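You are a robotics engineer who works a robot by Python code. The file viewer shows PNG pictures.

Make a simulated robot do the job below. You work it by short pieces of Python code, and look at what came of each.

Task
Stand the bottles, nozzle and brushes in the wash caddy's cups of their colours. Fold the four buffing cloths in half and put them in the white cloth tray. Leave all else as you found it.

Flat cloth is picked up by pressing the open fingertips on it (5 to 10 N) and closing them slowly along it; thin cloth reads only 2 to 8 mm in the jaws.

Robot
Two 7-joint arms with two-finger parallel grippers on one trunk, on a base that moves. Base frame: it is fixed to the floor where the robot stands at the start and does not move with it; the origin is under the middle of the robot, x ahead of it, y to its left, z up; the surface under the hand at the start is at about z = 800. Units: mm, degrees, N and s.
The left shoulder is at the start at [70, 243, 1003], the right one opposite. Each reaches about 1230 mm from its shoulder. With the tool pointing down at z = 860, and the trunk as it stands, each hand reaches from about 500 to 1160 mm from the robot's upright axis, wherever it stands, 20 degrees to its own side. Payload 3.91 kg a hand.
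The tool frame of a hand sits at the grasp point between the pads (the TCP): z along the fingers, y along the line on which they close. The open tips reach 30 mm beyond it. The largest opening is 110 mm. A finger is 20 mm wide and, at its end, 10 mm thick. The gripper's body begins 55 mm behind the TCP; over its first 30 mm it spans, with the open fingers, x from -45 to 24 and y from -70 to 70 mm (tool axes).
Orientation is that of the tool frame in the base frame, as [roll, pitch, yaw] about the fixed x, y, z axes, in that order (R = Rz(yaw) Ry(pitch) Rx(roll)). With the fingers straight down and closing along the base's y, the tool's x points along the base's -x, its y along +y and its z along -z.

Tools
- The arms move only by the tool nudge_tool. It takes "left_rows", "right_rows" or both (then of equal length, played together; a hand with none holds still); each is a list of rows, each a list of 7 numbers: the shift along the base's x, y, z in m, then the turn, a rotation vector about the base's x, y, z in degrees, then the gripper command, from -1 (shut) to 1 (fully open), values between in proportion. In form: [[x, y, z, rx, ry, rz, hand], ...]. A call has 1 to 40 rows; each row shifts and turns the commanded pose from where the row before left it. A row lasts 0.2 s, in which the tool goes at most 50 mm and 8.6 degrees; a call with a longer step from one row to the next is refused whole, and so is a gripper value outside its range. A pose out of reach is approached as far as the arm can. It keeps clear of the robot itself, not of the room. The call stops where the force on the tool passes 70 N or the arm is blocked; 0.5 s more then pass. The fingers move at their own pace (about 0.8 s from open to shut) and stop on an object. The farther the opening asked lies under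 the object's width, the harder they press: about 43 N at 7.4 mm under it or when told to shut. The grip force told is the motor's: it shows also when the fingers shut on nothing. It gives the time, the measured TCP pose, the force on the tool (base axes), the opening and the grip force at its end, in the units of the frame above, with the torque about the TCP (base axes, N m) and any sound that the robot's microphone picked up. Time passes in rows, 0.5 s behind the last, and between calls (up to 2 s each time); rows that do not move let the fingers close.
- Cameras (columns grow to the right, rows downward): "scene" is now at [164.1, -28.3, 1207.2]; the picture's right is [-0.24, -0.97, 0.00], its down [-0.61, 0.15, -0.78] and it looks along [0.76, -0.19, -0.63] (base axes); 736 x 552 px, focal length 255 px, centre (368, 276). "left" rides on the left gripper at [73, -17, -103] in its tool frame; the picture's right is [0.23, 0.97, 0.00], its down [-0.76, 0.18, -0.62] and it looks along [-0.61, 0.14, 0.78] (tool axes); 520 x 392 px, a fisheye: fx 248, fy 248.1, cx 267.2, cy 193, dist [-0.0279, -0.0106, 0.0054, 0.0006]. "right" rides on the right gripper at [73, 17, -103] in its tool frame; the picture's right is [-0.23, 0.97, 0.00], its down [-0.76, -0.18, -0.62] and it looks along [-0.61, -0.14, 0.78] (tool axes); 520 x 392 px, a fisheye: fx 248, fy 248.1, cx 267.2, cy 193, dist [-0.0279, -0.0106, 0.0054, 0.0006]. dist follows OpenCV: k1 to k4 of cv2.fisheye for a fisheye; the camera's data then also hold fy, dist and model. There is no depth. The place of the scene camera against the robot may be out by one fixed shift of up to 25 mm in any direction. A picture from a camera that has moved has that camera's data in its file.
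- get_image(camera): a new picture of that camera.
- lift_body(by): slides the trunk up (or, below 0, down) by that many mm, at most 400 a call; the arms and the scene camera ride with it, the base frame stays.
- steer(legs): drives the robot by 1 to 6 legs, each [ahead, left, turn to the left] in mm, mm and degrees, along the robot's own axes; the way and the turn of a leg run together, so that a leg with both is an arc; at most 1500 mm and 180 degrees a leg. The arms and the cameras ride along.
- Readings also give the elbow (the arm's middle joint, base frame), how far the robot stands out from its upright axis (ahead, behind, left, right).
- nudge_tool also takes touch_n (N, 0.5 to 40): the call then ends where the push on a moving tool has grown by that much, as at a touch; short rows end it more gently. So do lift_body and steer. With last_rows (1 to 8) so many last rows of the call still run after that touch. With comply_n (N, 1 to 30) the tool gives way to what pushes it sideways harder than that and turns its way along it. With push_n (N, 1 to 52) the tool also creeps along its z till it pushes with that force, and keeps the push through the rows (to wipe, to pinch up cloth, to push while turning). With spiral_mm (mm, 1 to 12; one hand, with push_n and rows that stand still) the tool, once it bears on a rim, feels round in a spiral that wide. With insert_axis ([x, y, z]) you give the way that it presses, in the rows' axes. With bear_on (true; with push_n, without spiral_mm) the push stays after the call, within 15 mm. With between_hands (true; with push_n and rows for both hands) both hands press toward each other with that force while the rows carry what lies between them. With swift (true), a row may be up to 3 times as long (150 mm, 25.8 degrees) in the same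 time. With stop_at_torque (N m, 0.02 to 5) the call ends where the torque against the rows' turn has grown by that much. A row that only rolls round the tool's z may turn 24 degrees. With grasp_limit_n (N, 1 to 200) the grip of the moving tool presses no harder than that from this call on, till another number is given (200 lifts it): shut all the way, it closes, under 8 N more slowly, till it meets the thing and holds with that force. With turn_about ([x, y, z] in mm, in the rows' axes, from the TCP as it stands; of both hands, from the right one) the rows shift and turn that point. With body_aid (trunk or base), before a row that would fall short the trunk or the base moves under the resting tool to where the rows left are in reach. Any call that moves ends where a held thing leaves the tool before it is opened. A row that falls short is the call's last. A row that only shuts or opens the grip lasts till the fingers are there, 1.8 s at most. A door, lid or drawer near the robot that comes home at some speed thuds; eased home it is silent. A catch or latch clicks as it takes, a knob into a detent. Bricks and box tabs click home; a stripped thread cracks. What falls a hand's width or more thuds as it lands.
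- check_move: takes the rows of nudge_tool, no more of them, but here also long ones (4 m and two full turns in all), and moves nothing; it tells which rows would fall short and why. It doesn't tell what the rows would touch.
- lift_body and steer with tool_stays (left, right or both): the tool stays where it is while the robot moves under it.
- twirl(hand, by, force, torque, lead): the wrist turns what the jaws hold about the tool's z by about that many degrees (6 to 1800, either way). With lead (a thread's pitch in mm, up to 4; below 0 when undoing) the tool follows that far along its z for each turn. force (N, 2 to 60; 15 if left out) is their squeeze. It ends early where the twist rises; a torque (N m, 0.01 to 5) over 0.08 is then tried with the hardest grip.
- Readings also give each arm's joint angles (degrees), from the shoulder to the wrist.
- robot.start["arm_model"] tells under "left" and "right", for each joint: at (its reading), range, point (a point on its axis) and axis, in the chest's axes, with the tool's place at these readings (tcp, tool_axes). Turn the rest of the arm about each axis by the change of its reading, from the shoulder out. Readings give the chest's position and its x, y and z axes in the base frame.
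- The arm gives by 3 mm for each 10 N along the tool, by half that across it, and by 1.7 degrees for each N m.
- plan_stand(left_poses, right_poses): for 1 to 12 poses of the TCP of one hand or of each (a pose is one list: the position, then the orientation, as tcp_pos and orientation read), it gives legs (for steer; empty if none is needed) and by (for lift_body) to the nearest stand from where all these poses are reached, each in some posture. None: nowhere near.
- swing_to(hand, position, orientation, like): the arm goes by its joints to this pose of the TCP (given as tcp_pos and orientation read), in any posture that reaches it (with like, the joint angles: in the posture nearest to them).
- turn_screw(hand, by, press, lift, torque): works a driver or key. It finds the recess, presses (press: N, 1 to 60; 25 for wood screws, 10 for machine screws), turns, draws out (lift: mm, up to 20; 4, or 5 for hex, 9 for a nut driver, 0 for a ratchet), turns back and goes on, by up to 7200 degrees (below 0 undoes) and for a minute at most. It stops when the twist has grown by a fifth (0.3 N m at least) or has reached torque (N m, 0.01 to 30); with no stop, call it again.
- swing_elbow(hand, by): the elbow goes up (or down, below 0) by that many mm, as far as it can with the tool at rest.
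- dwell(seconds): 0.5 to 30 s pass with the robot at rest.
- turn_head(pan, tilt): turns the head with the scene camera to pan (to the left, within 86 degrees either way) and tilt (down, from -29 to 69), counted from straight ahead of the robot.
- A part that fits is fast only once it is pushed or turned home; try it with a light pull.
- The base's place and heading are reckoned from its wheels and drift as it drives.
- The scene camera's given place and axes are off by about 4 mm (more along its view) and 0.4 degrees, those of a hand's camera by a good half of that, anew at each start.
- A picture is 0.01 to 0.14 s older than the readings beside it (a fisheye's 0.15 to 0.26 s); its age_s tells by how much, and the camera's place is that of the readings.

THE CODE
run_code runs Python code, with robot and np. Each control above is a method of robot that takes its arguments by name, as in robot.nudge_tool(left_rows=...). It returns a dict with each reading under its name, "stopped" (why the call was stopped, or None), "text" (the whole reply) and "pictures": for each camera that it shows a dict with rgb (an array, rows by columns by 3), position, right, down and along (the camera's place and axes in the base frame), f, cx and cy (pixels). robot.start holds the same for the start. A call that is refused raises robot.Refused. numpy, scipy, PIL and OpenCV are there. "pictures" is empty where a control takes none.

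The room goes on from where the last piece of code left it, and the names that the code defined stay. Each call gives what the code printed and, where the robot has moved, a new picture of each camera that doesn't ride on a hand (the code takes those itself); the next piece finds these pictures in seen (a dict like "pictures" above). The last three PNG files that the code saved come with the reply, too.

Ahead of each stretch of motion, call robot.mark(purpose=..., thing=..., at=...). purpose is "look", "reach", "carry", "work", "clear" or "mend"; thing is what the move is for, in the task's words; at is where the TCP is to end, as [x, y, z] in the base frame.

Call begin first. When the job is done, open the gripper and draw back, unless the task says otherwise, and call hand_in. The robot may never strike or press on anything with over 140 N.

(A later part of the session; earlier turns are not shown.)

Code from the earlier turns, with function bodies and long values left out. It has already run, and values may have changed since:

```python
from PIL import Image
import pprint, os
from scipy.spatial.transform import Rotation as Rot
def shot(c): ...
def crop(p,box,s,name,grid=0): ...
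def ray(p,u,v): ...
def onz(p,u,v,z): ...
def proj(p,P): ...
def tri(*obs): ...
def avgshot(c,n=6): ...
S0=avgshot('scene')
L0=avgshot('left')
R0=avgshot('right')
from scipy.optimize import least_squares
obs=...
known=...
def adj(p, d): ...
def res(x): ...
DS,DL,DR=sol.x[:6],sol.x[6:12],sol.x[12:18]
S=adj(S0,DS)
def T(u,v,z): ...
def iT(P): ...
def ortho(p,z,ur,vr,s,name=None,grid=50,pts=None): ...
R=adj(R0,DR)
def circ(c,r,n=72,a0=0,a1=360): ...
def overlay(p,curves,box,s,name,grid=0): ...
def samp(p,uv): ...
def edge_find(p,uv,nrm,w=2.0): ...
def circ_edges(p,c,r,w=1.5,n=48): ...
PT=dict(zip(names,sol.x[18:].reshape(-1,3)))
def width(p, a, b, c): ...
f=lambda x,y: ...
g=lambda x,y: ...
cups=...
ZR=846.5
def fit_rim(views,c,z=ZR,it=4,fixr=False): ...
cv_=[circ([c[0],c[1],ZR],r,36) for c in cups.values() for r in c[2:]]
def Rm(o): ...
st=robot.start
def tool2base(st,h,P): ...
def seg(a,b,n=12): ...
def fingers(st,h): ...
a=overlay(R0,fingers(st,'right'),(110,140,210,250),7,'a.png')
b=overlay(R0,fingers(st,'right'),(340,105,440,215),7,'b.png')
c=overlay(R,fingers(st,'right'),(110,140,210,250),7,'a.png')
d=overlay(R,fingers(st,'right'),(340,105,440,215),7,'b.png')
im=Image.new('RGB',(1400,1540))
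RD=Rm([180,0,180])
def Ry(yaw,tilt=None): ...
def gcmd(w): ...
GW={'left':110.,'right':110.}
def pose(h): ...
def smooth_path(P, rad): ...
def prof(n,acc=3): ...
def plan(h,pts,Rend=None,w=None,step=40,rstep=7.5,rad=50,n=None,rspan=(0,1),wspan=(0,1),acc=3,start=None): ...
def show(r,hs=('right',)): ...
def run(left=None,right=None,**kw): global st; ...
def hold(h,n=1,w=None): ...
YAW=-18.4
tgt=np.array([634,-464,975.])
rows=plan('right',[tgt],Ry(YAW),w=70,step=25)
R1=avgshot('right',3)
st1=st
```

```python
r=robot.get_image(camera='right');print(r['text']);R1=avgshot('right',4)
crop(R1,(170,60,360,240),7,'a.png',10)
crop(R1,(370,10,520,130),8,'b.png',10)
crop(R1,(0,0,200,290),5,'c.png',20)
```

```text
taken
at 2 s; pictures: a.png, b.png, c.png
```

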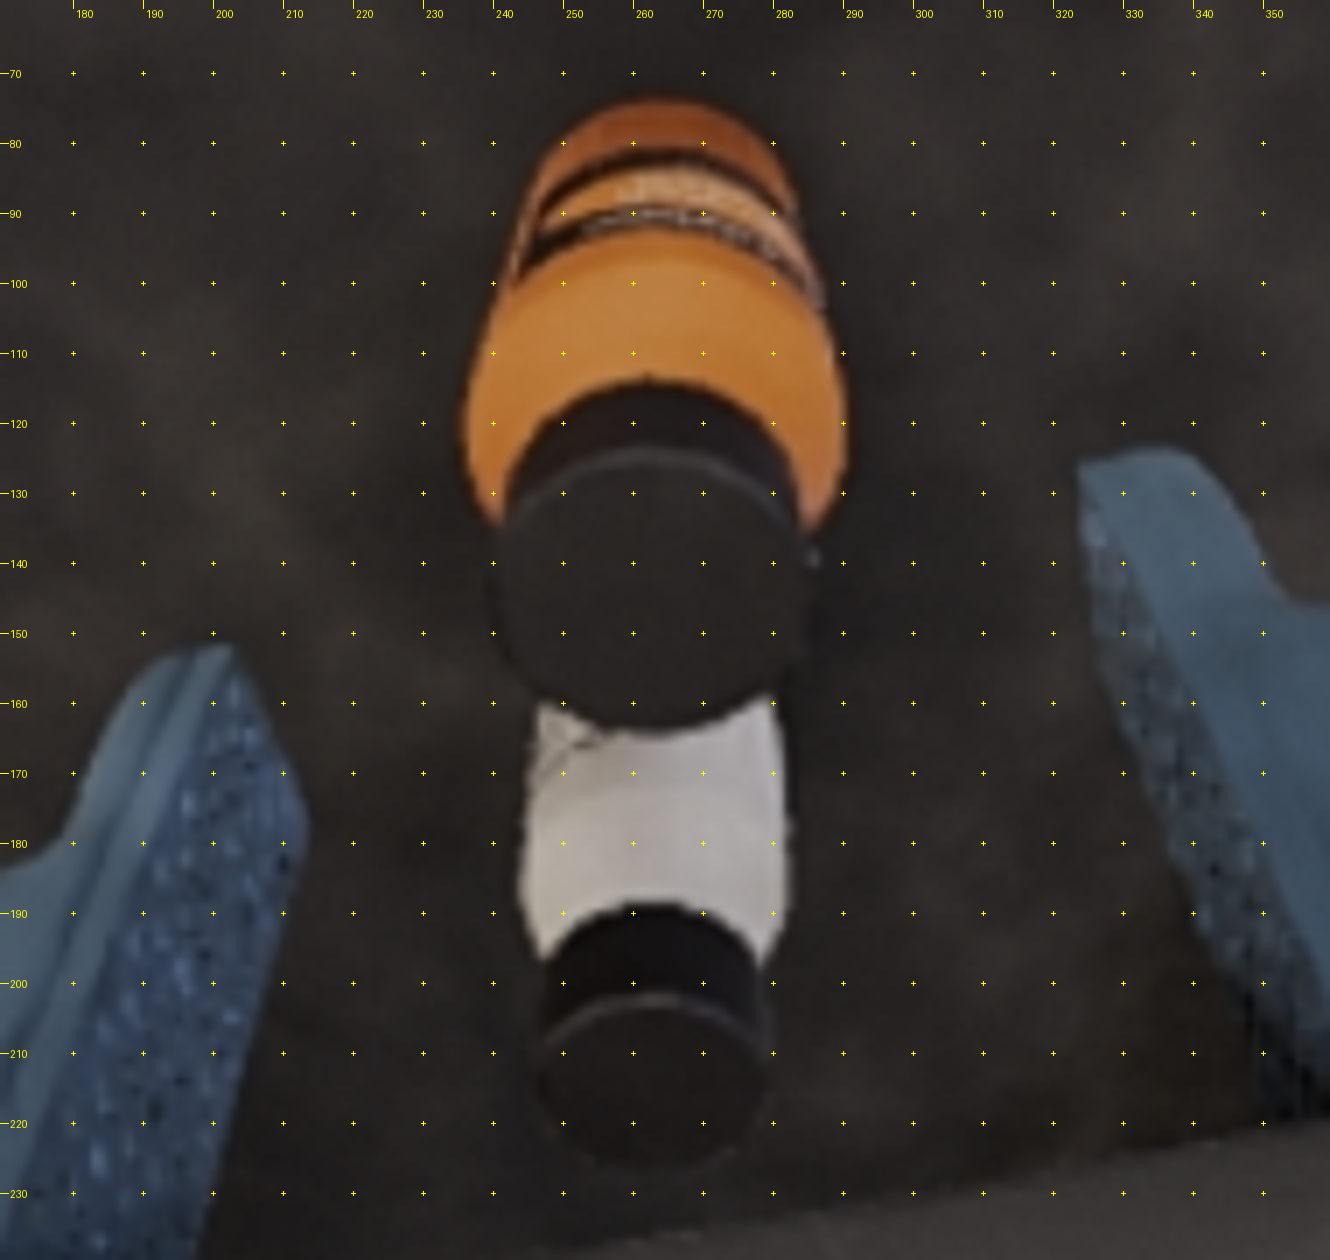

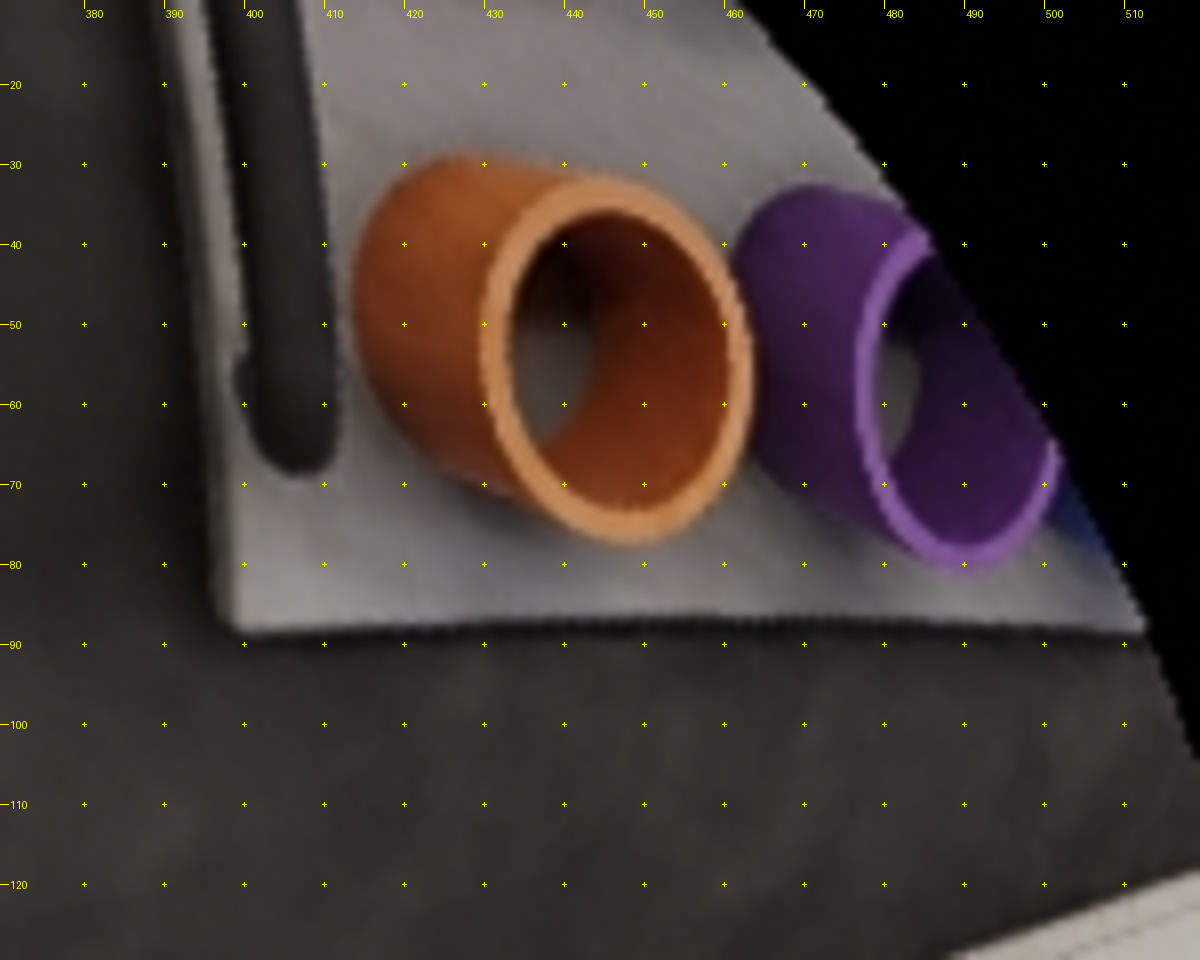

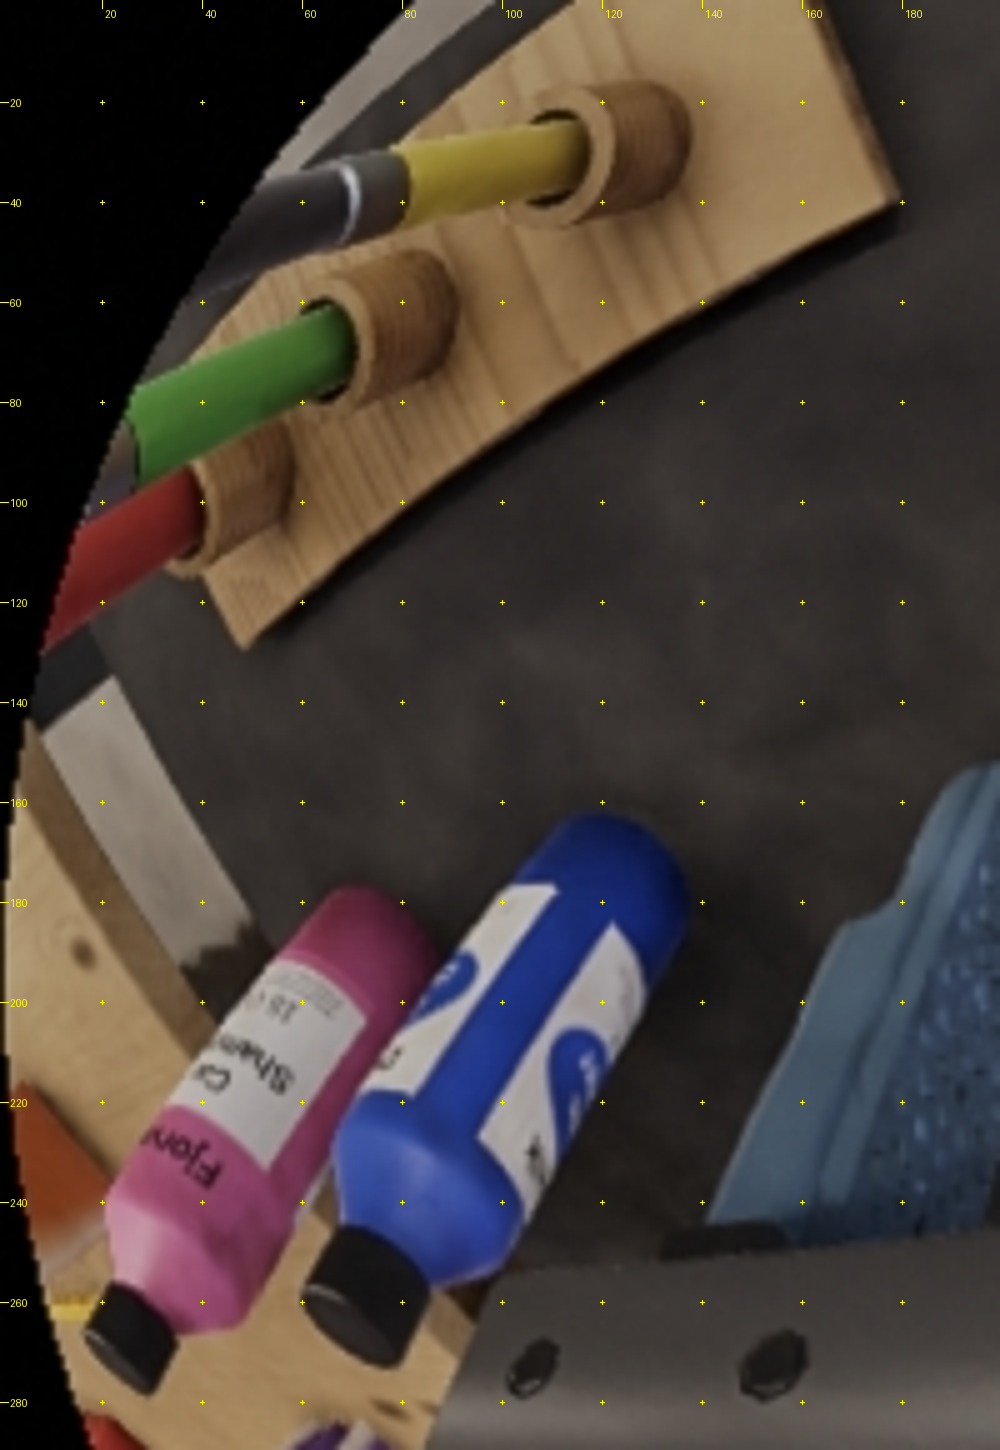

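```python
def add(n,c,uv): obs.setdefault(n,{})[c]=uv
for n,uv in dict(orange=(262.9,144.2),white=(263.1,214.2),corange=(446.6,54.5),boardFL=(178.9,38.9),boardFR=(48.1,129.5),blue=(69.9,264.7),pink=(23.5,271.9),cadFR=(399.3,88.3),bl1=(110.9,177.1),bl2=(121.9,183.9),pl1=(72.9,203.3),pl2=(53.1,233.3)).items(): add(n,'R1',uv)
for n,uv in dict(boardFR=(64.9,71.7),pink=(5.5,201.9),bl1=(115.1,134.1),bl2=(123.9,143.1),pl1=(66.5,147.9),pl2=(42.7,170.7)).items(): add(n,'R',uv)
for n,uv in dict(pink=(659.5,182.5),cadFR=(423.4,246.8),bl1=(568.5,240.3),bl2=(561.9,237.1),pl1=(609.7,236.7),pl2=(625.3,212.7)).items(): add(n,'S',uv)
obs.pop('gNR',None)
C0={'S':S0,'L':L0,'R':R0,'R1':R1}
ST={'R':robot.start,'R1':st1}
fobs=[('R',1,-1,(175.4,159.5)),('R',-1,-1,(186.5,182.1)),('R',1,1,(356.9,120.5)),('R',-1,1,(358.5,150.2)),
('R1',1,-1,(202.6,151.8)),('R1',-1,-1,(213.6,178.1)),('R1',1,1,(323.5,125.9)),('R1',-1,1,(326.6,155.9))]
print('cam in tool',[(Rm(ST[c]['right_orientation']).T@(C0[c]['position']-ST[c]['right_tcp_pos'])) for c in ST])
def bundle(verbose=True):
    global DS,DL,DR,PT,S,FG
    names=[n for n in obs if len(obs[n])>1];views=[c for c in C0 if c not in('S','L')]
    X0=np.array([tri(*[(adj(C0[c],{'S':DS,'L':DL,'R':DR}[c[0]]),*uv) for c,uv in obs[n].items()])[0] for n in names])
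    nv=len(views)
    def res(x,lab=None):
        D={'S':x[:6],'L':x[6:12],'R':x[12:18]};fg=x[18:21];E=x[21:21+6*nv].reshape(-1,6)
        Cn={c:adj(C0[c],D[c[0]]) for c in C0}
        C=dict(Cn)
        for c,e in zip(views,E): C[c]=adj(C0[c],D[c[0]]+e)
        X=x[21+6*nv:].reshape(-1,3);r=[]
        for n,P in zip(names,X):
            for c,uv in obs[n].items():
                e=(proj(C[c],P)[0]-uv);r+=list(e/0.5)
                if lab is not None and np.abs(e).max()>0.9: lab.append((n,c,e))
        for P,uv in known: r+=list((proj(C['S'],P)[0]-uv)/0.8)
        for c,sx,sy,uv in fobs:
            P=tool2base(ST[c],'right',[sx*(10+fg[0]),sy*(ST[c]['right_width']/2+fg[1]),30+fg[2]])
            e=proj(Cn[c],P)[0]-uv;r+=list(e/0.7)
            if lab is not None and np.abs(e).max()>0.9: lab.append(('finger',c,e))
        r+=list(x[:3]/14)+list(x[3:6]/0.4)+list(x[6:9]/[2,2,5])+list(x[9:12]/.25)+list(x[12:15]/[2,2,5])+list(x[15:18]/.25)+list(fg/[.5,1,.7])+list((E/[.4,.4,.4,.07,.07,.07]).ravel())
        return np.array(r)
    s=least_squares(res,np.r_[DS,DL,DR,np.zeros(3+6*nv),X0.ravel()],loss='soft_l1')
    DS,DL,DR,FG=s.x[:6],s.x[6:12],s.x[12:18],s.x[18:21];PT=dict(zip(names,s.x[21+6*nv:].reshape(-1,3)));S=adj(S0,DS)
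    lab=[];res(s.x,lab);print('DS',DS.round(2).tolist(),'\nDL',DL.round(2).tolist(),'\nDR',DR.round(2).tolist(),'fg',FG,'rms',np.sqrt(np.mean(s.fun**2)).round(2));print(lab)
    if verbose:
        for n in names: print(n,PT[n],iT(PT[n]))
bundle()
```

```text
cam in tool [array([  73.3,   18.1, -103.7]), array([  73.8,   17.7, -103.5])]
DS [1.12, 20.74, 14.23, 0.11, 0.09, -0.15] 
DL [-2.01, -0.5, -0.89, -0.08, -0.1, -0.16] 
DR [-0.34, -0.11, 8.49, 0.21, 0.25, 0.22] fg [-0.2  0.7 -0.1] rms 0.52
[('finger', 'R', array([-1.3, -0.3])), ('finger', 'R', array([-0.2,  1.8]))]
yFR [921.1  77.4 807.1] [849.6 364.2 807.1]
yNL [731.8 431.1 806.7] [558.3 640.  806.7]
pNR [744.5 487.7 807.2] [552.5 697.7 807.2]
pFL [1090.8  669.6  809.5] [823.7 979.6 809.5]
bNL [1056.7  337.9  806.2] [896.  654.2 806.2]
gNL [1146.3  658.9  809. ] [879.7 987.1 809. ]
cpink [747.6 -16.5 846.6] [714.6 220.4 846.6]
cblue [ 719.4 -101.6  846.1] [714.7 130.6 846.1]
cpurple [ 692.8 -182.   845.3] [714.8  46.  845.3]
corange [ 667.8 -257.8  845.2] [715.  -33.8 845.2]
cteal [646.9 -51.3 847. ] [630.  155.5 847. ]
cred [ 625.  -117.8  846.4] [630.2  85.5 846.4]
cgreen [ 604.6 -179.2  846.2] [630.3  20.9 846.2]
cyellow [ 586.1 -235.9  845.8] [630.6 -38.8 845.8]
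cadNR [ 530.1 -264.8  811. ] [586.6 -83.9 811. ]
purple [ 554.2 -368.2  947.2] [ 642.1 -174.4  947.2]
orange [ 633.2 -465.1  932.3] [ 747.6 -241.4  932.3]
white [ 696.7 -504.8  917. ] [ 820.4 -259.1  917. ]
boardFL [ 527.9 -504.7  811.1] [ 660.2 -312.3  811.1]
blue [ 615.6 -705.7  967. ] [ 806.8 -475.3  967. ]
ybrush [ 473.  -545.8  948.5] [ 621.1 -368.6  948.5]
cardR [ 791.4 -428.4  803.2] [ 886.2 -156.7  803.2]
cardL [855.1 -13.2 806.9] [815.5 257.4 806.9]
boardFR [ 466.  -752.7  813.5] [ 679.7 -567.2  813.5]
pink [ 571.9 -820.8  987.5] [ 801.8 -598.3  987.5]
cadFR [ 698.3 -320.   812.3] [763.5 -83.2 812.3]
bl1 [ 599.  -684.2  838.9] [ 784.4 -460.1  838.9]
bl2 [ 616.4 -677.1  839.7] [ 798.7 -447.9  839.7]
pl1 [ 581.8 -796.   843.7] [ 803.3 -571.7  843.7]
pl2 [ 581.7 -794.4  911.9] [ 802.7 -570.2  911.9]
at 2 s; pictures: none, as the robot has not moved
```

```python
def RC(p): return adj(p,DR)
def SC(p): return adj(p,DS)
def sil_pts(p,c,r,zs):
    o=p['position'][:2];d=np.array(c[:2])-o;D=np.linalg.norm(d);a=np.arctan2(-d[1],-d[0]);b=np.arccos(min(r/D,1))
    return [np.array([[c[0]+r*np.cos(a+s*b),c[1]+r*np.sin(a+s*b),z] for z in zs]) for s in(-1,1)],np.degrees(a),np.degrees(b)
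def curve_edges(p,P,w=2.0,thr=15):
    uv=proj(p,P);tg=np.gradient(uv,axis=0);tg/=np.linalg.norm(tg,axis=1)[:,None]
    nr=np.stack([tg[:,1],-tg[:,0]],1);o,s=edge_find(p,uv,nr,w)
    q=uv+nr*o[:,None];H,W=p['rgb'].shape[:2]
    ok=(s>thr)&(q[:,0]>1)&(q[:,0]<W-2)&(q[:,1]>1)&(q[:,1]<H-2)
    return q,nr,ok
def fit_model(model,x0,sig,ws=(4,3,2,1.5,1.5),thr=15):
    # model(x) -> list of (view, 3D curve)
    x=np.array(x0,float);x0=x.copy()
    for w in ws:
        E=[curve_edges(p,P,w,thr) for p,P in model(x)]
        def res(y):
            r=[(((proj(p,P)-q)*nr).sum(1))[ok] for (p,P),(q,nr,ok) in zip(model(y),E)]
            return np.r_[np.concatenate(r),(y-x0)/sig]
        s=least_squares(res,x,loss='cauchy',f_scale=.5);x=s.x
    return x,round(float(np.median(np.abs(s.fun))),2)
def body(p,c,r,z0,z1,base=True,zs=None):
    (a,b),an,bn=sil_pts(p,c,r,np.linspace(z0+4,z1-2,16) if zs is None else zs)
    out=[(p,a),(p,b)]
    if base: out.append((p,circ([c[0],c[1],z0],r,20,an-bn*.9,an+bn*.9)))
    return out
Ra,Rb=RC(R0),RC(R1)
def m(x): 
    out=[]
    for p in (Ra,Rb): out+=body(p,x[:2],x[2],x[3],893)
    return out
x,e=fit_model(m,[633.2,-465.1,20.5,803],[5,5,3,2]);print(x,e)
cv_=[P for p,P in m(x) if p is Rb]+[circ([x[0],x[1],932.3],14),circ([x[0],x[1],912],14),circ([x[0],x[1],897],x[2])]
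overlay(Rb,cv_,(220,60,310,180),9,'a.png')
def mr(x):
    return [(p,circ([x[0],x[1],x[4]],x[2+j],48)) for p in (Ra,Rb) for j in(0,1)]
print(fit_model(mr,[667.8,-257.8,21.8,26.7,845.5],[5,5,2,2,1],ws=(1.5,1.2,1.2)))
```

```text
[ 631.8 -464.6   21.   808.8] 0.16
(array([ 664.6, -263.2,   21.2,   25.8,  854.1]), 0.16)
at 2 s; pictures: a.png
```

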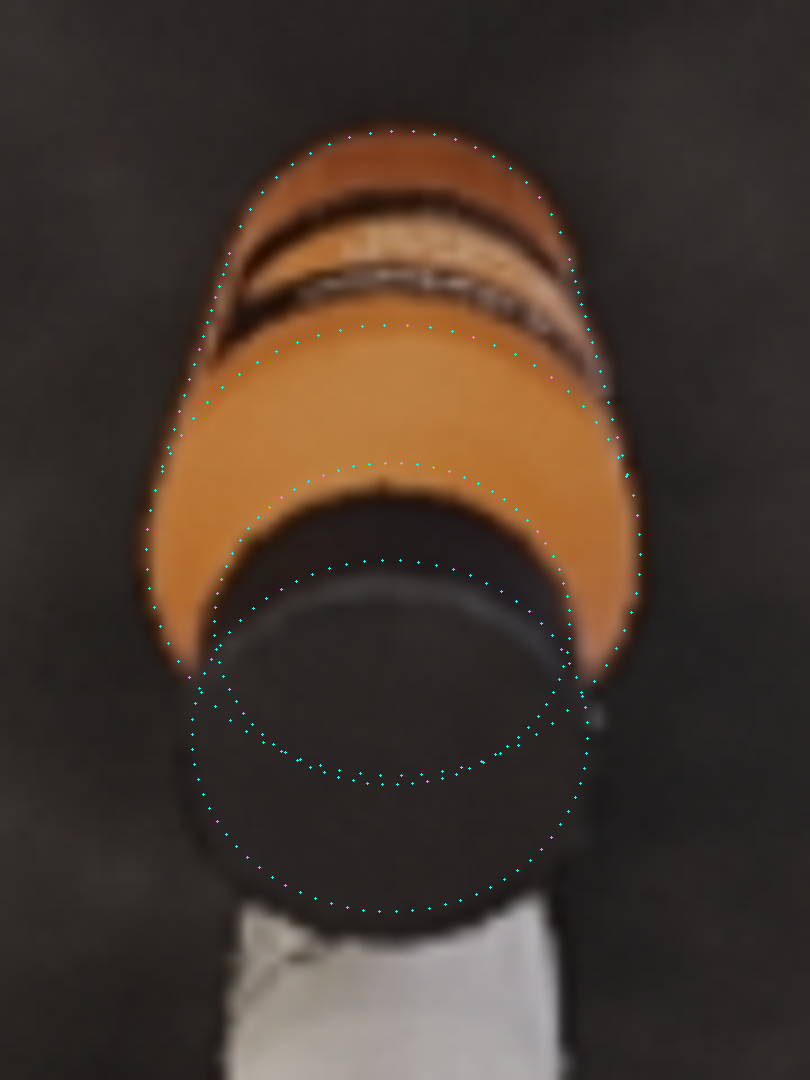

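```python
robot.mark(purpose='reach',thing='orange bottle',at=[633,-465,887])
rows=plan('right',[[632.8,-464.8,887]],Ry(YAW),w=62,step=30)
r=run(right=rows+hold('right',1,62)+hold('right',1,0),grasp_limit_n=25)
R2=avgshot('right',3);st2=st
print(r['text'])
crop(R2,(0,0,520,392),2.5,'a.png',20)
```

```text
right t 4.4 pos [632.8, -464.4, 886.5] ori [-179.7, 0.2, 161.3] F [0.5, -1.0, 1.8] Tq [-0.1, -0.03, -0.01] w 41.4 19.2 elb [219.0, -689.0, 1272.0]
t: 4.4
left_tcp_pos: [887.9, 175.5, 1001.9]
left_orientation: [179.9, -0.1, -180.0]
left_force: [-0.1, -0.1, 0.0]
left_mean force: [0.06, 0.17, 0.12]
left_wrist_torque: [0.0, -0.03, 0.0]
left_width: 109.9
left_grasp_force: 0.1
left_joint angles: [105.9, 34.6, -93.4, 82.0, 101.9, -97.1, 47.8]
left_elbow: [519.0, 519.0, 1128.0]
right_tcp_pos: [632.8, -464.4, 886.5]
right_orientation: [-179.7, 0.2, 161.3]
right_force: [0.5, -1.0, 1.8]
right_mean force: [0.22, -0.24, 0.18]
right_wrist_torque: [-0.1, -0.03, -0.01]
right_width: 41.4
right_grasp_force: 19.2
right_joint angles: [-22.1, 123.5, 13.5, 118.0, 112.7, -65.9, 52.6]
right_elbow: [219.0, -689.0, 1272.0]
right joints allow a turn about the tool's z of: [130.0, -230.0]
trunk travel left (down, up): [-448.0, 492.0]
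robot x, y, heading: [-1.0, 1.6, 0.1]
stands out: [950.0, 270.0, 600.0, 790.0]
chest position: [9.1, -1.9, 1002.1]
chest axes: [[1.0, 0.0002, -0.0091], [-0.0002, 1.0, 0.0018], [0.0091, -0.0018, 1.0]]
head pan, tilt: [-14.1, 38.2]
at 4 s; pictures: scene, a.png
```

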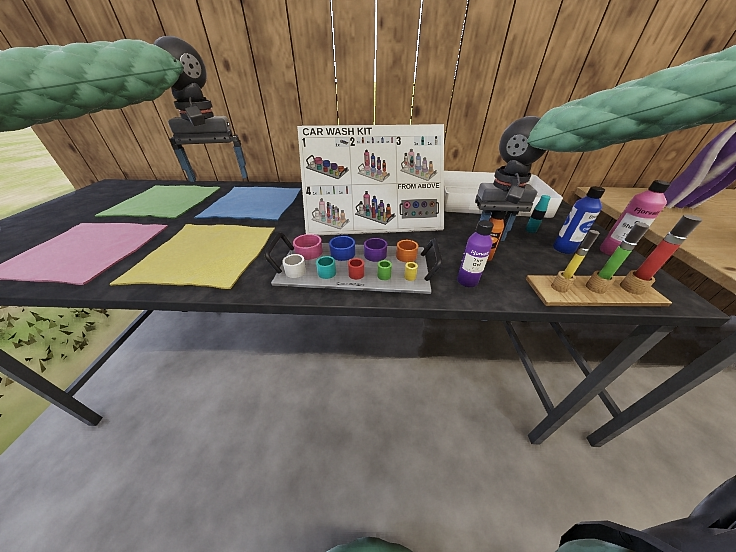

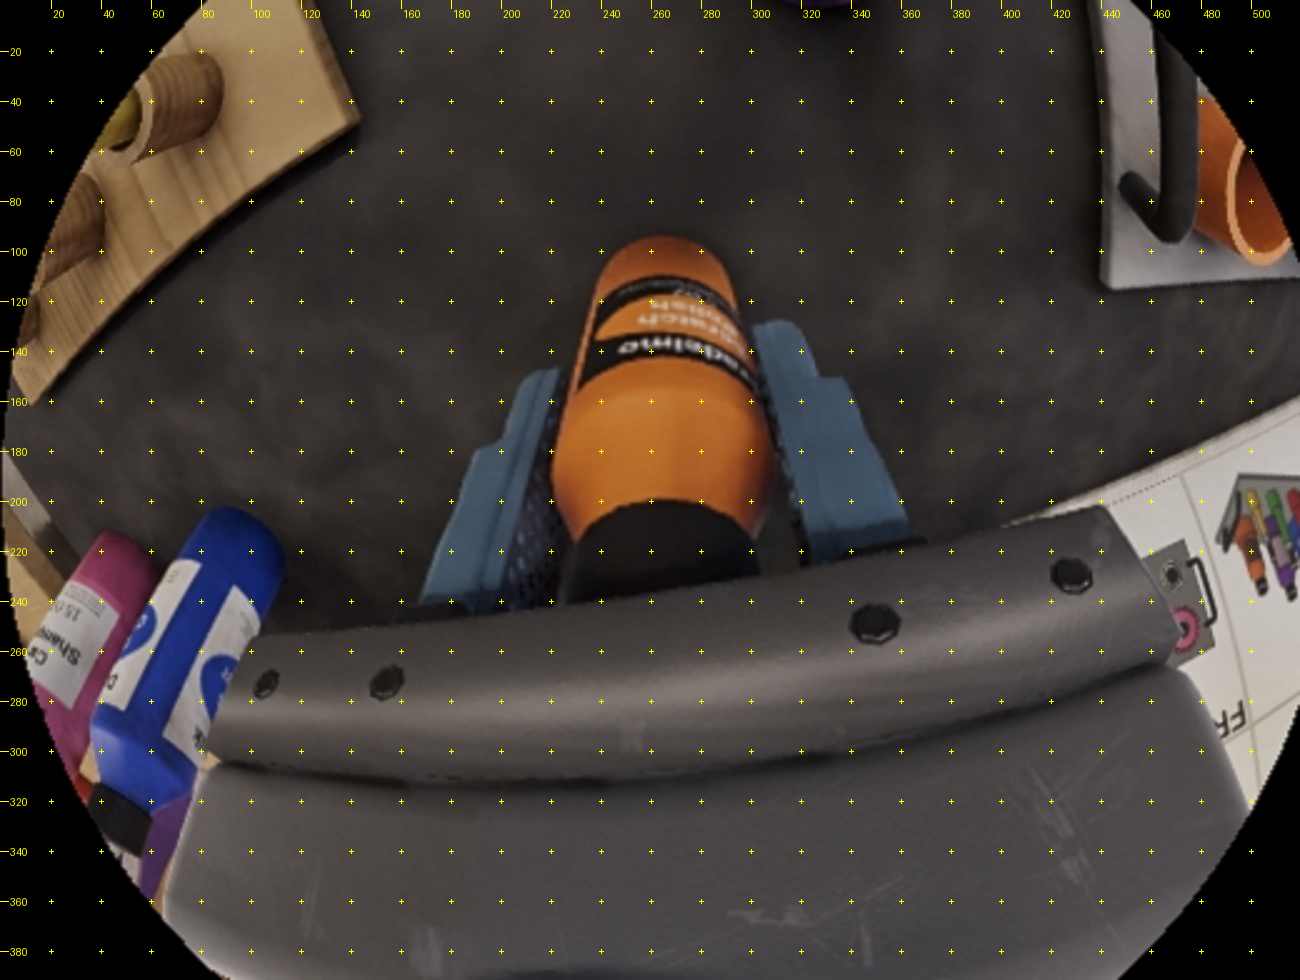

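```python
robot.mark(purpose='carry',thing='orange bottle',at=[668,-258,896])
p0,_=pose('right')
rows=plan('right',[[p0[0],p0[1],990],[667.8,-257.8,990],[667.8,-257.8,945]],Ry(YAW),step=38,rad=45)
r=run(right=rows+hold('right',1))
R3=avgshot('right',3);st3=st
crop(R3,(0,0,520,392),2.5,'a.png',20)
crop(R3,(200,50,340,190),8,'b.png',10)
```

```text
right t 7.1 pos [667.7, -258.1, 944.9] ori [179.8, -0.1, 161.6] F [0.3, -0.1, -1.9] Tq [0.01, 0.03, 0.0] w 41.4 24.9 elb [334.0, -601.0, 1312.0]
at 7 s; pictures: scene, a.png, b.png
```

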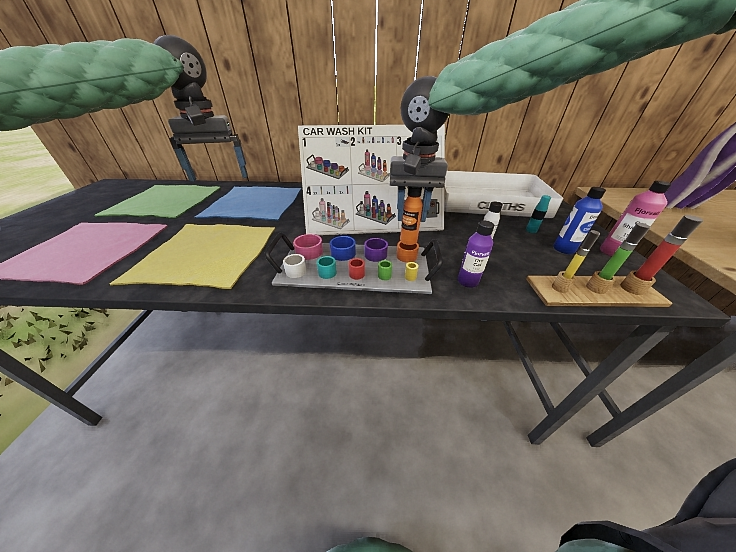

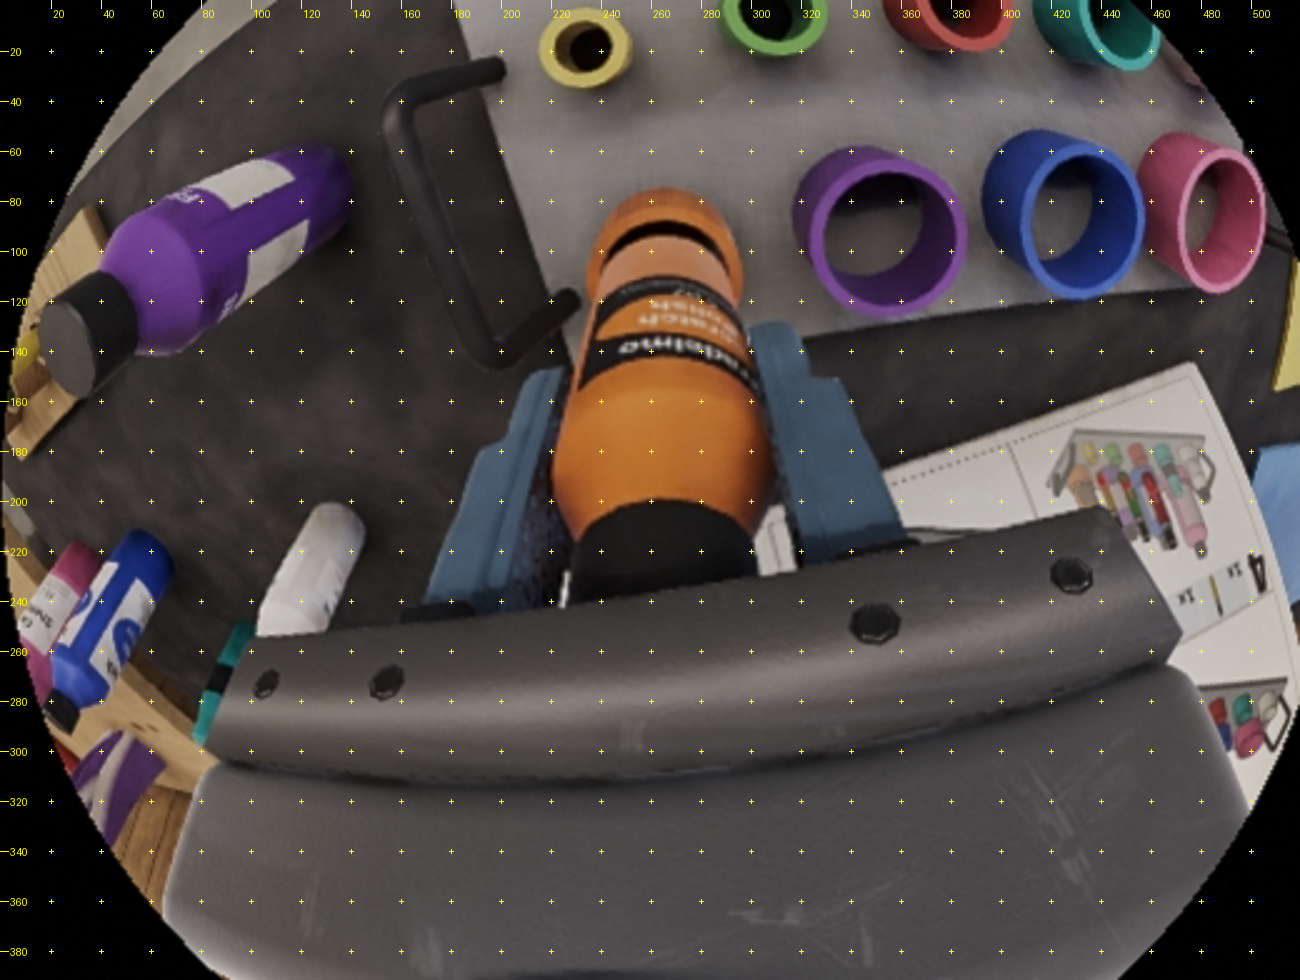

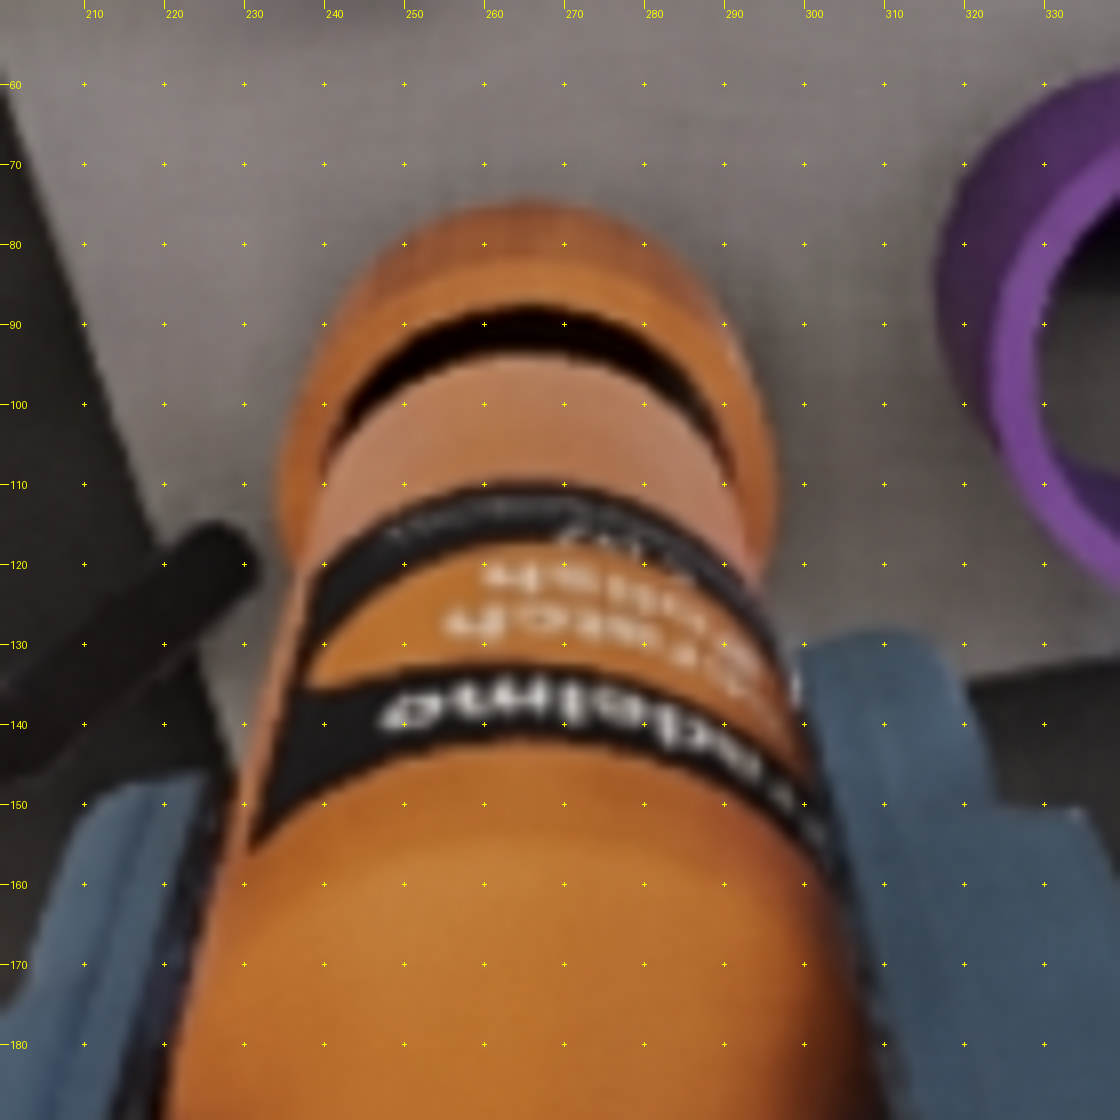

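```python
CR={'pink':(30.8,35.8),'blue':(27.8,32.8),'purple':(24.8,29.8),'orange':(21.8,26.8),'white':(19.8,24.8),'teal':(16.8,21.8),'red':(13.8,18.8),'green':(11.3,16.3),'yellow':(8.8,13.8)}
def rimfit(p,n,c,z=846,arc=None,free=True,ws=(2.5,1.5,1.2)):
    def mr(x):
        if arc is None: return [(p,circ([x[0],x[1],z],x[2+j],48)) for j in(0,1)]
        return [(p,circ([x[0],x[1],z],x[2+j],36,*arc)) for j in(0,1)]
    return fit_model(mr,[c[0],c[1],*CR[n]],[5,5,1 if free else .01,1 if free else .01],ws=ws)
Rc=RC(R3);cv_=[]
for n,arc in (('yellow',None),('purple',None),('blue',None),('pink',None),('orange',(161-75,161+75))):
    x,e=rimfit(Rc,n,PT['c'+n],arc=arc,free=arc is None);print(n,x,e,x[:2]-PT['c'+n][:2]);cv_+=[circ([x[0],x[1],846],r,36) for r in x[2:]]
    add('c'+n,'R3',tuple(proj(Rc,[x[0],x[1],846])[0]))
overlay(Rc,cv_,(200,0,520,140),5,'a.png')
crop(R2,(0,20,160,260),5,'b.png',10);crop(R3,(0,40,160,300),5,'c.png',10)
```

```text
yellow [ 586.7 -235.9    8.7   13.3] 0.08 [ 0.6 -0.1]
purple [ 691.7 -182.7   24.4   29. ] 0.09 [-1.  -0.8]
blue [ 718.  -103.2   27.4   32.1] 0.13 [-1.4 -1.5]
pink [745.8 -18.6  30.4  35.1] 0.11 [-1.8 -2.2]
orange [ 667.8 -257.4   21.8   26.8] 0.24 [-0.   0.4]
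at 7 s; pictures: a.png, b.png, c.png
```

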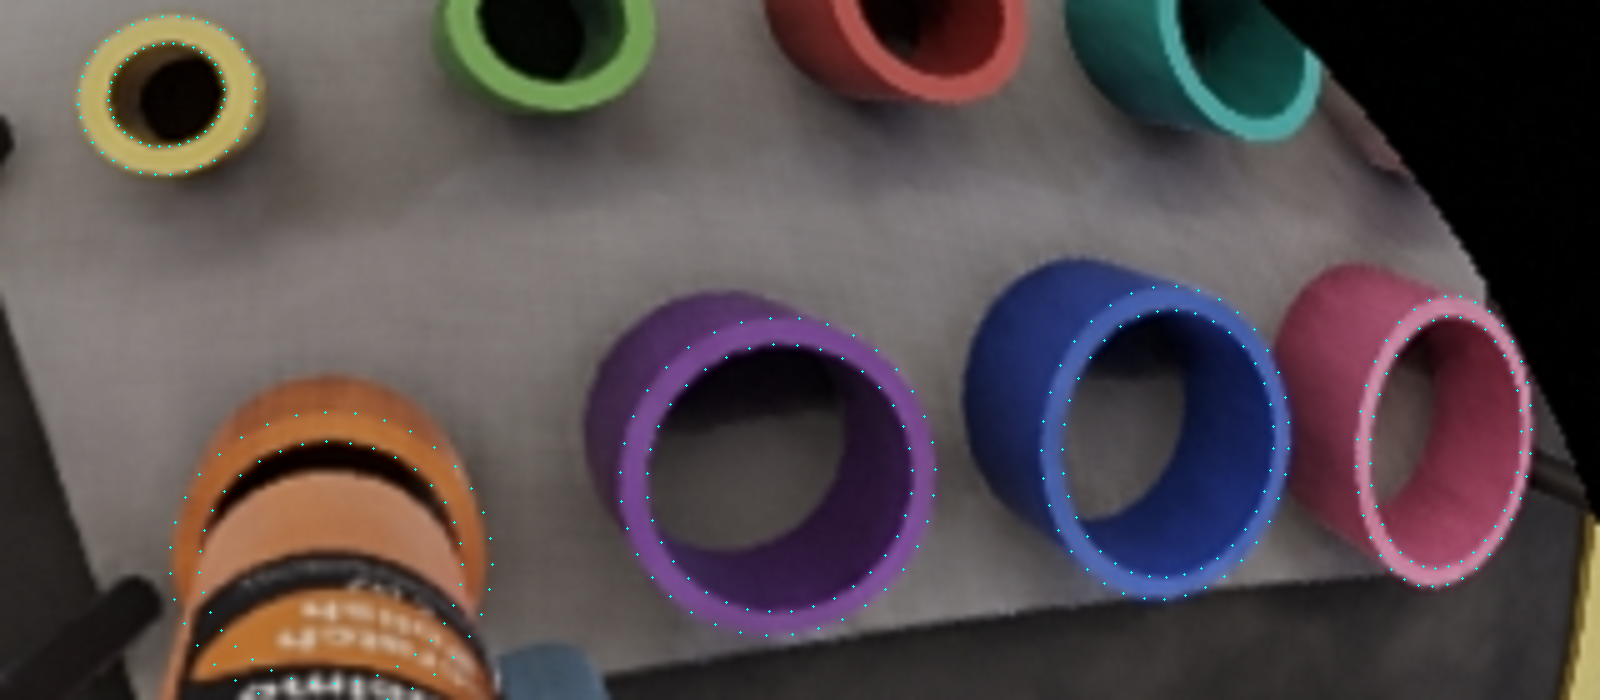

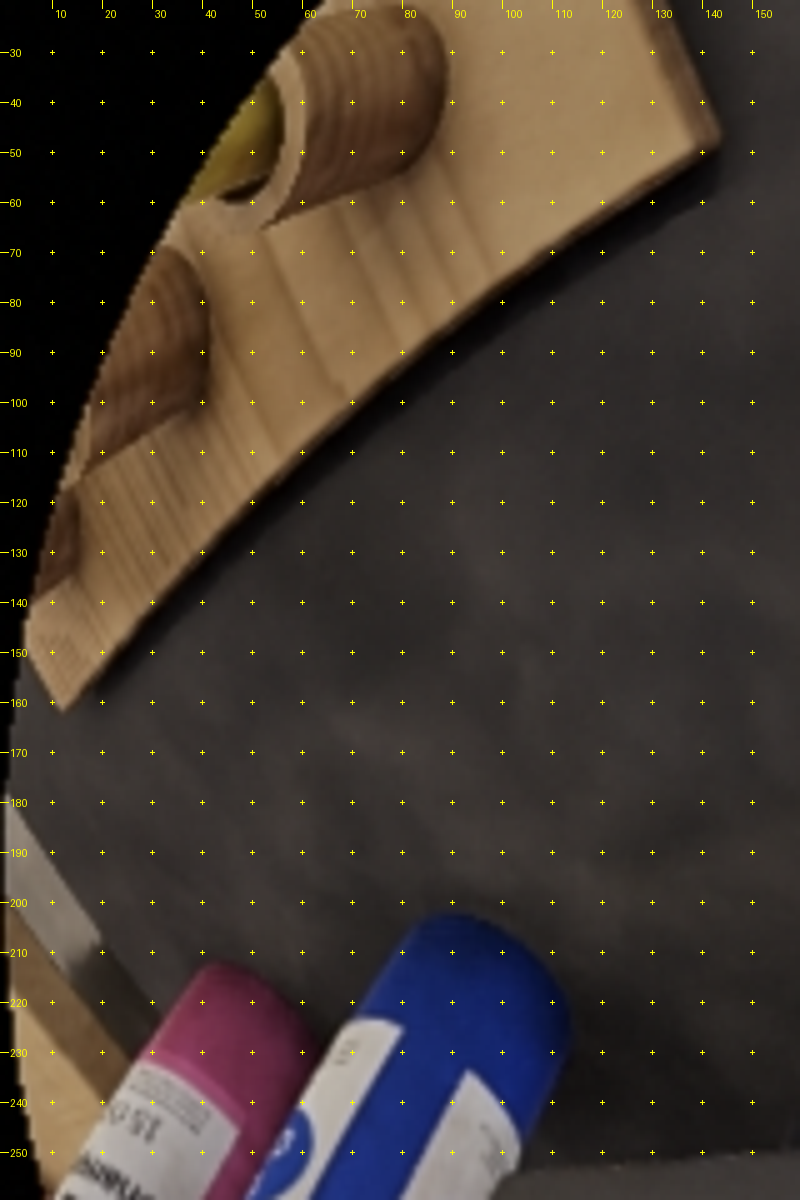

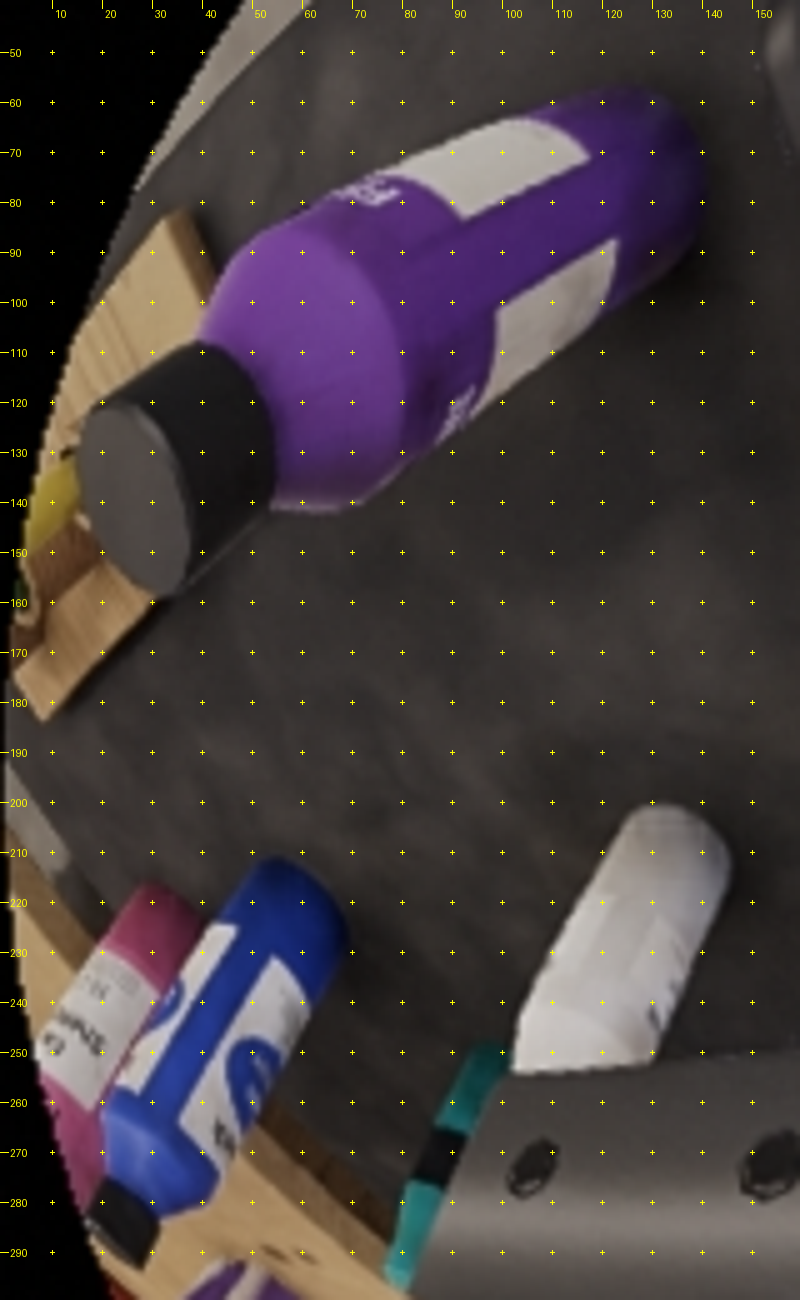

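```python
C0['R2']=R2;C0['R3']=R3;ST['R2']=st2;ST['R3']=st3
for n,uv in dict(boardFL=(137.7,47.6),boardFR=(12.2,161.8),cadFR=(444,115),bl1=(80.2,224.7),bl2=(93.1,233.4),pl1=(47.5,245.8)).items(): add(n,'R2',uv)
for n,uv in dict(purple=(26.2,139.3),boardFR=(8.3,183.8),bl1=(47,224.4),bl2=(54.3,230.5),pl1=(28.3,235.7),pl2=(17.7,261.8),cardL=(477.8,144.2)).items(): add(n,'R3',uv)
obs['boardFL']['R1']=(176.5,39.6)
bundle()
```

```text
DS [0.34, 20.81, 13.27, 0.04, 0.2, -0.29] 
DL [-1.58, -1.49, 0.6, 0.0, -0.17, -0.15] 
DR [0.39, -0.12, 7.5, 0.12, 0.01, 0.15] fg [-0.1  1.  -0.2] rms 0.8
[('pl1', 'R3', array([2.4, 2.7])), ('finger', 'R', array([-1.1, -0.3])), ('finger', 'R', array([-0.1,  1.7]))]
yFR [920.7  77.5 805.4] [849.2 364.1 805.4]
yNL [731.6 431.7 804.2] [557.9 640.6 804.2]
pNR [744.3 488.5 804.5] [552.1 698.4 804.5]
pFL [1092.   671.2  805.5] [824.3 981.6 805.5]
bNL [1057.   338.3  803.3] [896.2 654.6 803.3]
gNL [1147.8  660.6  804.9] [880.6 989.1 804.9]
cpink [747.4 -16.8 844.7] [714.5 220.  844.7]
cblue [ 719.3 -102.1  844.8] [714.7 130.2 844.8]
cpurple [ 692.9 -182.5  844.5] [715.1  45.5 844.5]
corange [ 668.1 -258.4  844.9] [715.5 -34.3 844.9]
cteal [647.  -51.4 845.6] [630.1 155.4 845.6]
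cred [ 624.9 -118.1  845.4] [630.3  85.2 845.4]
cgreen [ 604.5 -179.5  845.5] [630.2  20.4 845.5]
cyellow [ 586.  -236.5  845.4] [630.7 -39.4 845.4]
cadNR [ 529.8 -265.3  810.7] [586.4 -84.5 810.7]
purple [ 553.7 -368.3  947.8] [ 641.7 -174.7  947.8]
orange [ 633.  -465.1  932.5] [ 747.5 -241.5  932.5]
white [ 696.6 -505.2  917.2] [ 820.5 -259.5  917.2]
boardFL [ 526.3 -505.9  812.6] [ 659.1 -313.9  812.6]
blue [ 614.9 -706.3  968.3] [ 806.4 -476.   968.3]
ybrush [ 472.2 -545.7  949.7] [ 620.3 -368.7  949.7]
cardR [ 791.5 -429.4  802.9] [ 886.6 -157.6  802.9]
cardL [854.6 -13.2 804.9] [815.1 257.2 804.9]
boardFR [ 463.7 -756.4  812.5] [ 678.7 -571.3  812.5]
pink [ 570.9 -820.5  989.6] [ 800.7 -598.3  989.6]
cadFR [ 698.3 -320.5  811.3] [763.7 -83.7 811.3]
bl1 [ 598.4 -685.7  839.3] [ 784.2 -461.8  839.3]
bl2 [ 616.  -678.5  840.2] [ 798.7 -449.4  840.2]
pl1 [ 580.4 -795.   846.8] [ 801.7 -571.2  846.8]
pl2 [ 581.  -795.9  913.1] [ 802.5 -571.8  913.1]
at 7 s; pictures: none, as the robot has not moved
```

```python
obs['pl1'].pop('R3')
ZR=845.
Rb,Rc=RC(R2),RC(R3)
def inhand(stx,P,h='right'): return Rm(stx[h+'_orientation']).T@(np.array(P)-stx[h+'_tcp_pos'])
for z0 in (801,803,805):
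    x,e=fit_model(lambda x:body(Rb,x[:2],x[2],z0,860),[633,-465,21],[5,5,2]);print(z0,x,e,inhand(st2,[x[0],x[1],801]))
for z0 in (859.4,861.4,863.4):
    x,e=fit_model(lambda x:[(Rc,circ([x[0],x[1],z0],20.9,30,161-55,161+55))],[668,-258],[5,5],ws=(2,1.5,1.5));print(z0,x,e)
print(rimfit(Rc,'orange',PT['corange'],z=ZR,arc=(161-70,161+70),free=False))
for n in ('yellow','purple','blue','pink'): print(n,rimfit(Rc,n,PT['c'+n],z=ZR))
```

```text
801 [ 633.5 -465.8   21.3] 0.17 [-0.8 -0.6 85.5]
803 [ 632.8 -465.3   21.1] 0.15 [-0.  -0.4 85.5]
805 [ 632.3 -464.9   21. ] 0.15 [ 0.6 -0.2 85.5]
859.4 [ 667.8 -258.1] 0.06
861.4 [ 667.4 -257.7] 0.06
863.4 [ 667.  -257.4] 0.09
(array([ 667.7, -257.6,   21.8,   26.8]), 0.19)
yellow (array([ 586.1, -235.9,    8.8,   13.4]), 0.08)
purple (array([ 692.1, -182.5,   24.6,   29.2]), 0.09)
blue (array([ 718.5, -102.6,   27.5,   32.2]), 0.12)
pink (array([746.4, -18. ,  30.5,  35.2]), 0.1)
at 7 s; pictures: none, as the robot has not moved
```

```python
rows=plan('right',[[667.9,-258.1,893]],None,step=8,acc=1)
r=run(right=rows,touch_n=8)
print(r['text'][:600])
R4=avgshot('right',2);crop(R4,(150,0,400,220),4,'a.png',20)
```

```text
right t 9.9 pos [667.6, -258.1, 898.4] ori [179.8, 0.0, 161.6] F [0.2, -0.1, -0.6] Tq [0.02, -0.02, 0.0] w 41.4 24.7 elb [351.0, -597.0, 1301.0]
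STOPPED stopped in row 7 (right hand): the force on the tool changed by as much as was asked; the commanded pose now lies on the row's line, as far along as the tool got
t: 9.9
left_tcp_pos: [888.1, 175.8, 1001.6]
left_orientation: [179.9, -0.1, -180.0]
left_force: [0.3, 0.0, 0.1]
left_wrist_torque: [0.0, 0.04, 0.0]
left_width: 109.9
left_grasp_force: 0.0
left_joint angles: [106.0, 34.6, -93.4, 82.2, 101.9, -97.1, 48.0]
left_elbow: [519.0, 519.0, 1129.0]
right_tcp_pos: [667.6, -258.1, 898.4]
right_orientation: [179.8, 0.0, 161.6]
right_force: [0.2, -0.1, -0.6]
right_wrist_torque: [0.02, -0.02, 0.0]
right_width: 41.4
right_grasp_force: 24.7
right_joint angles: [-39.1, 136.7, 36.4, 118.8, 116.1, -63.4, 70.8]
right_elbow: [351.0, -597.0, 1301.0]
right joints allo
at 10 s; pictures: scene, a.png
```

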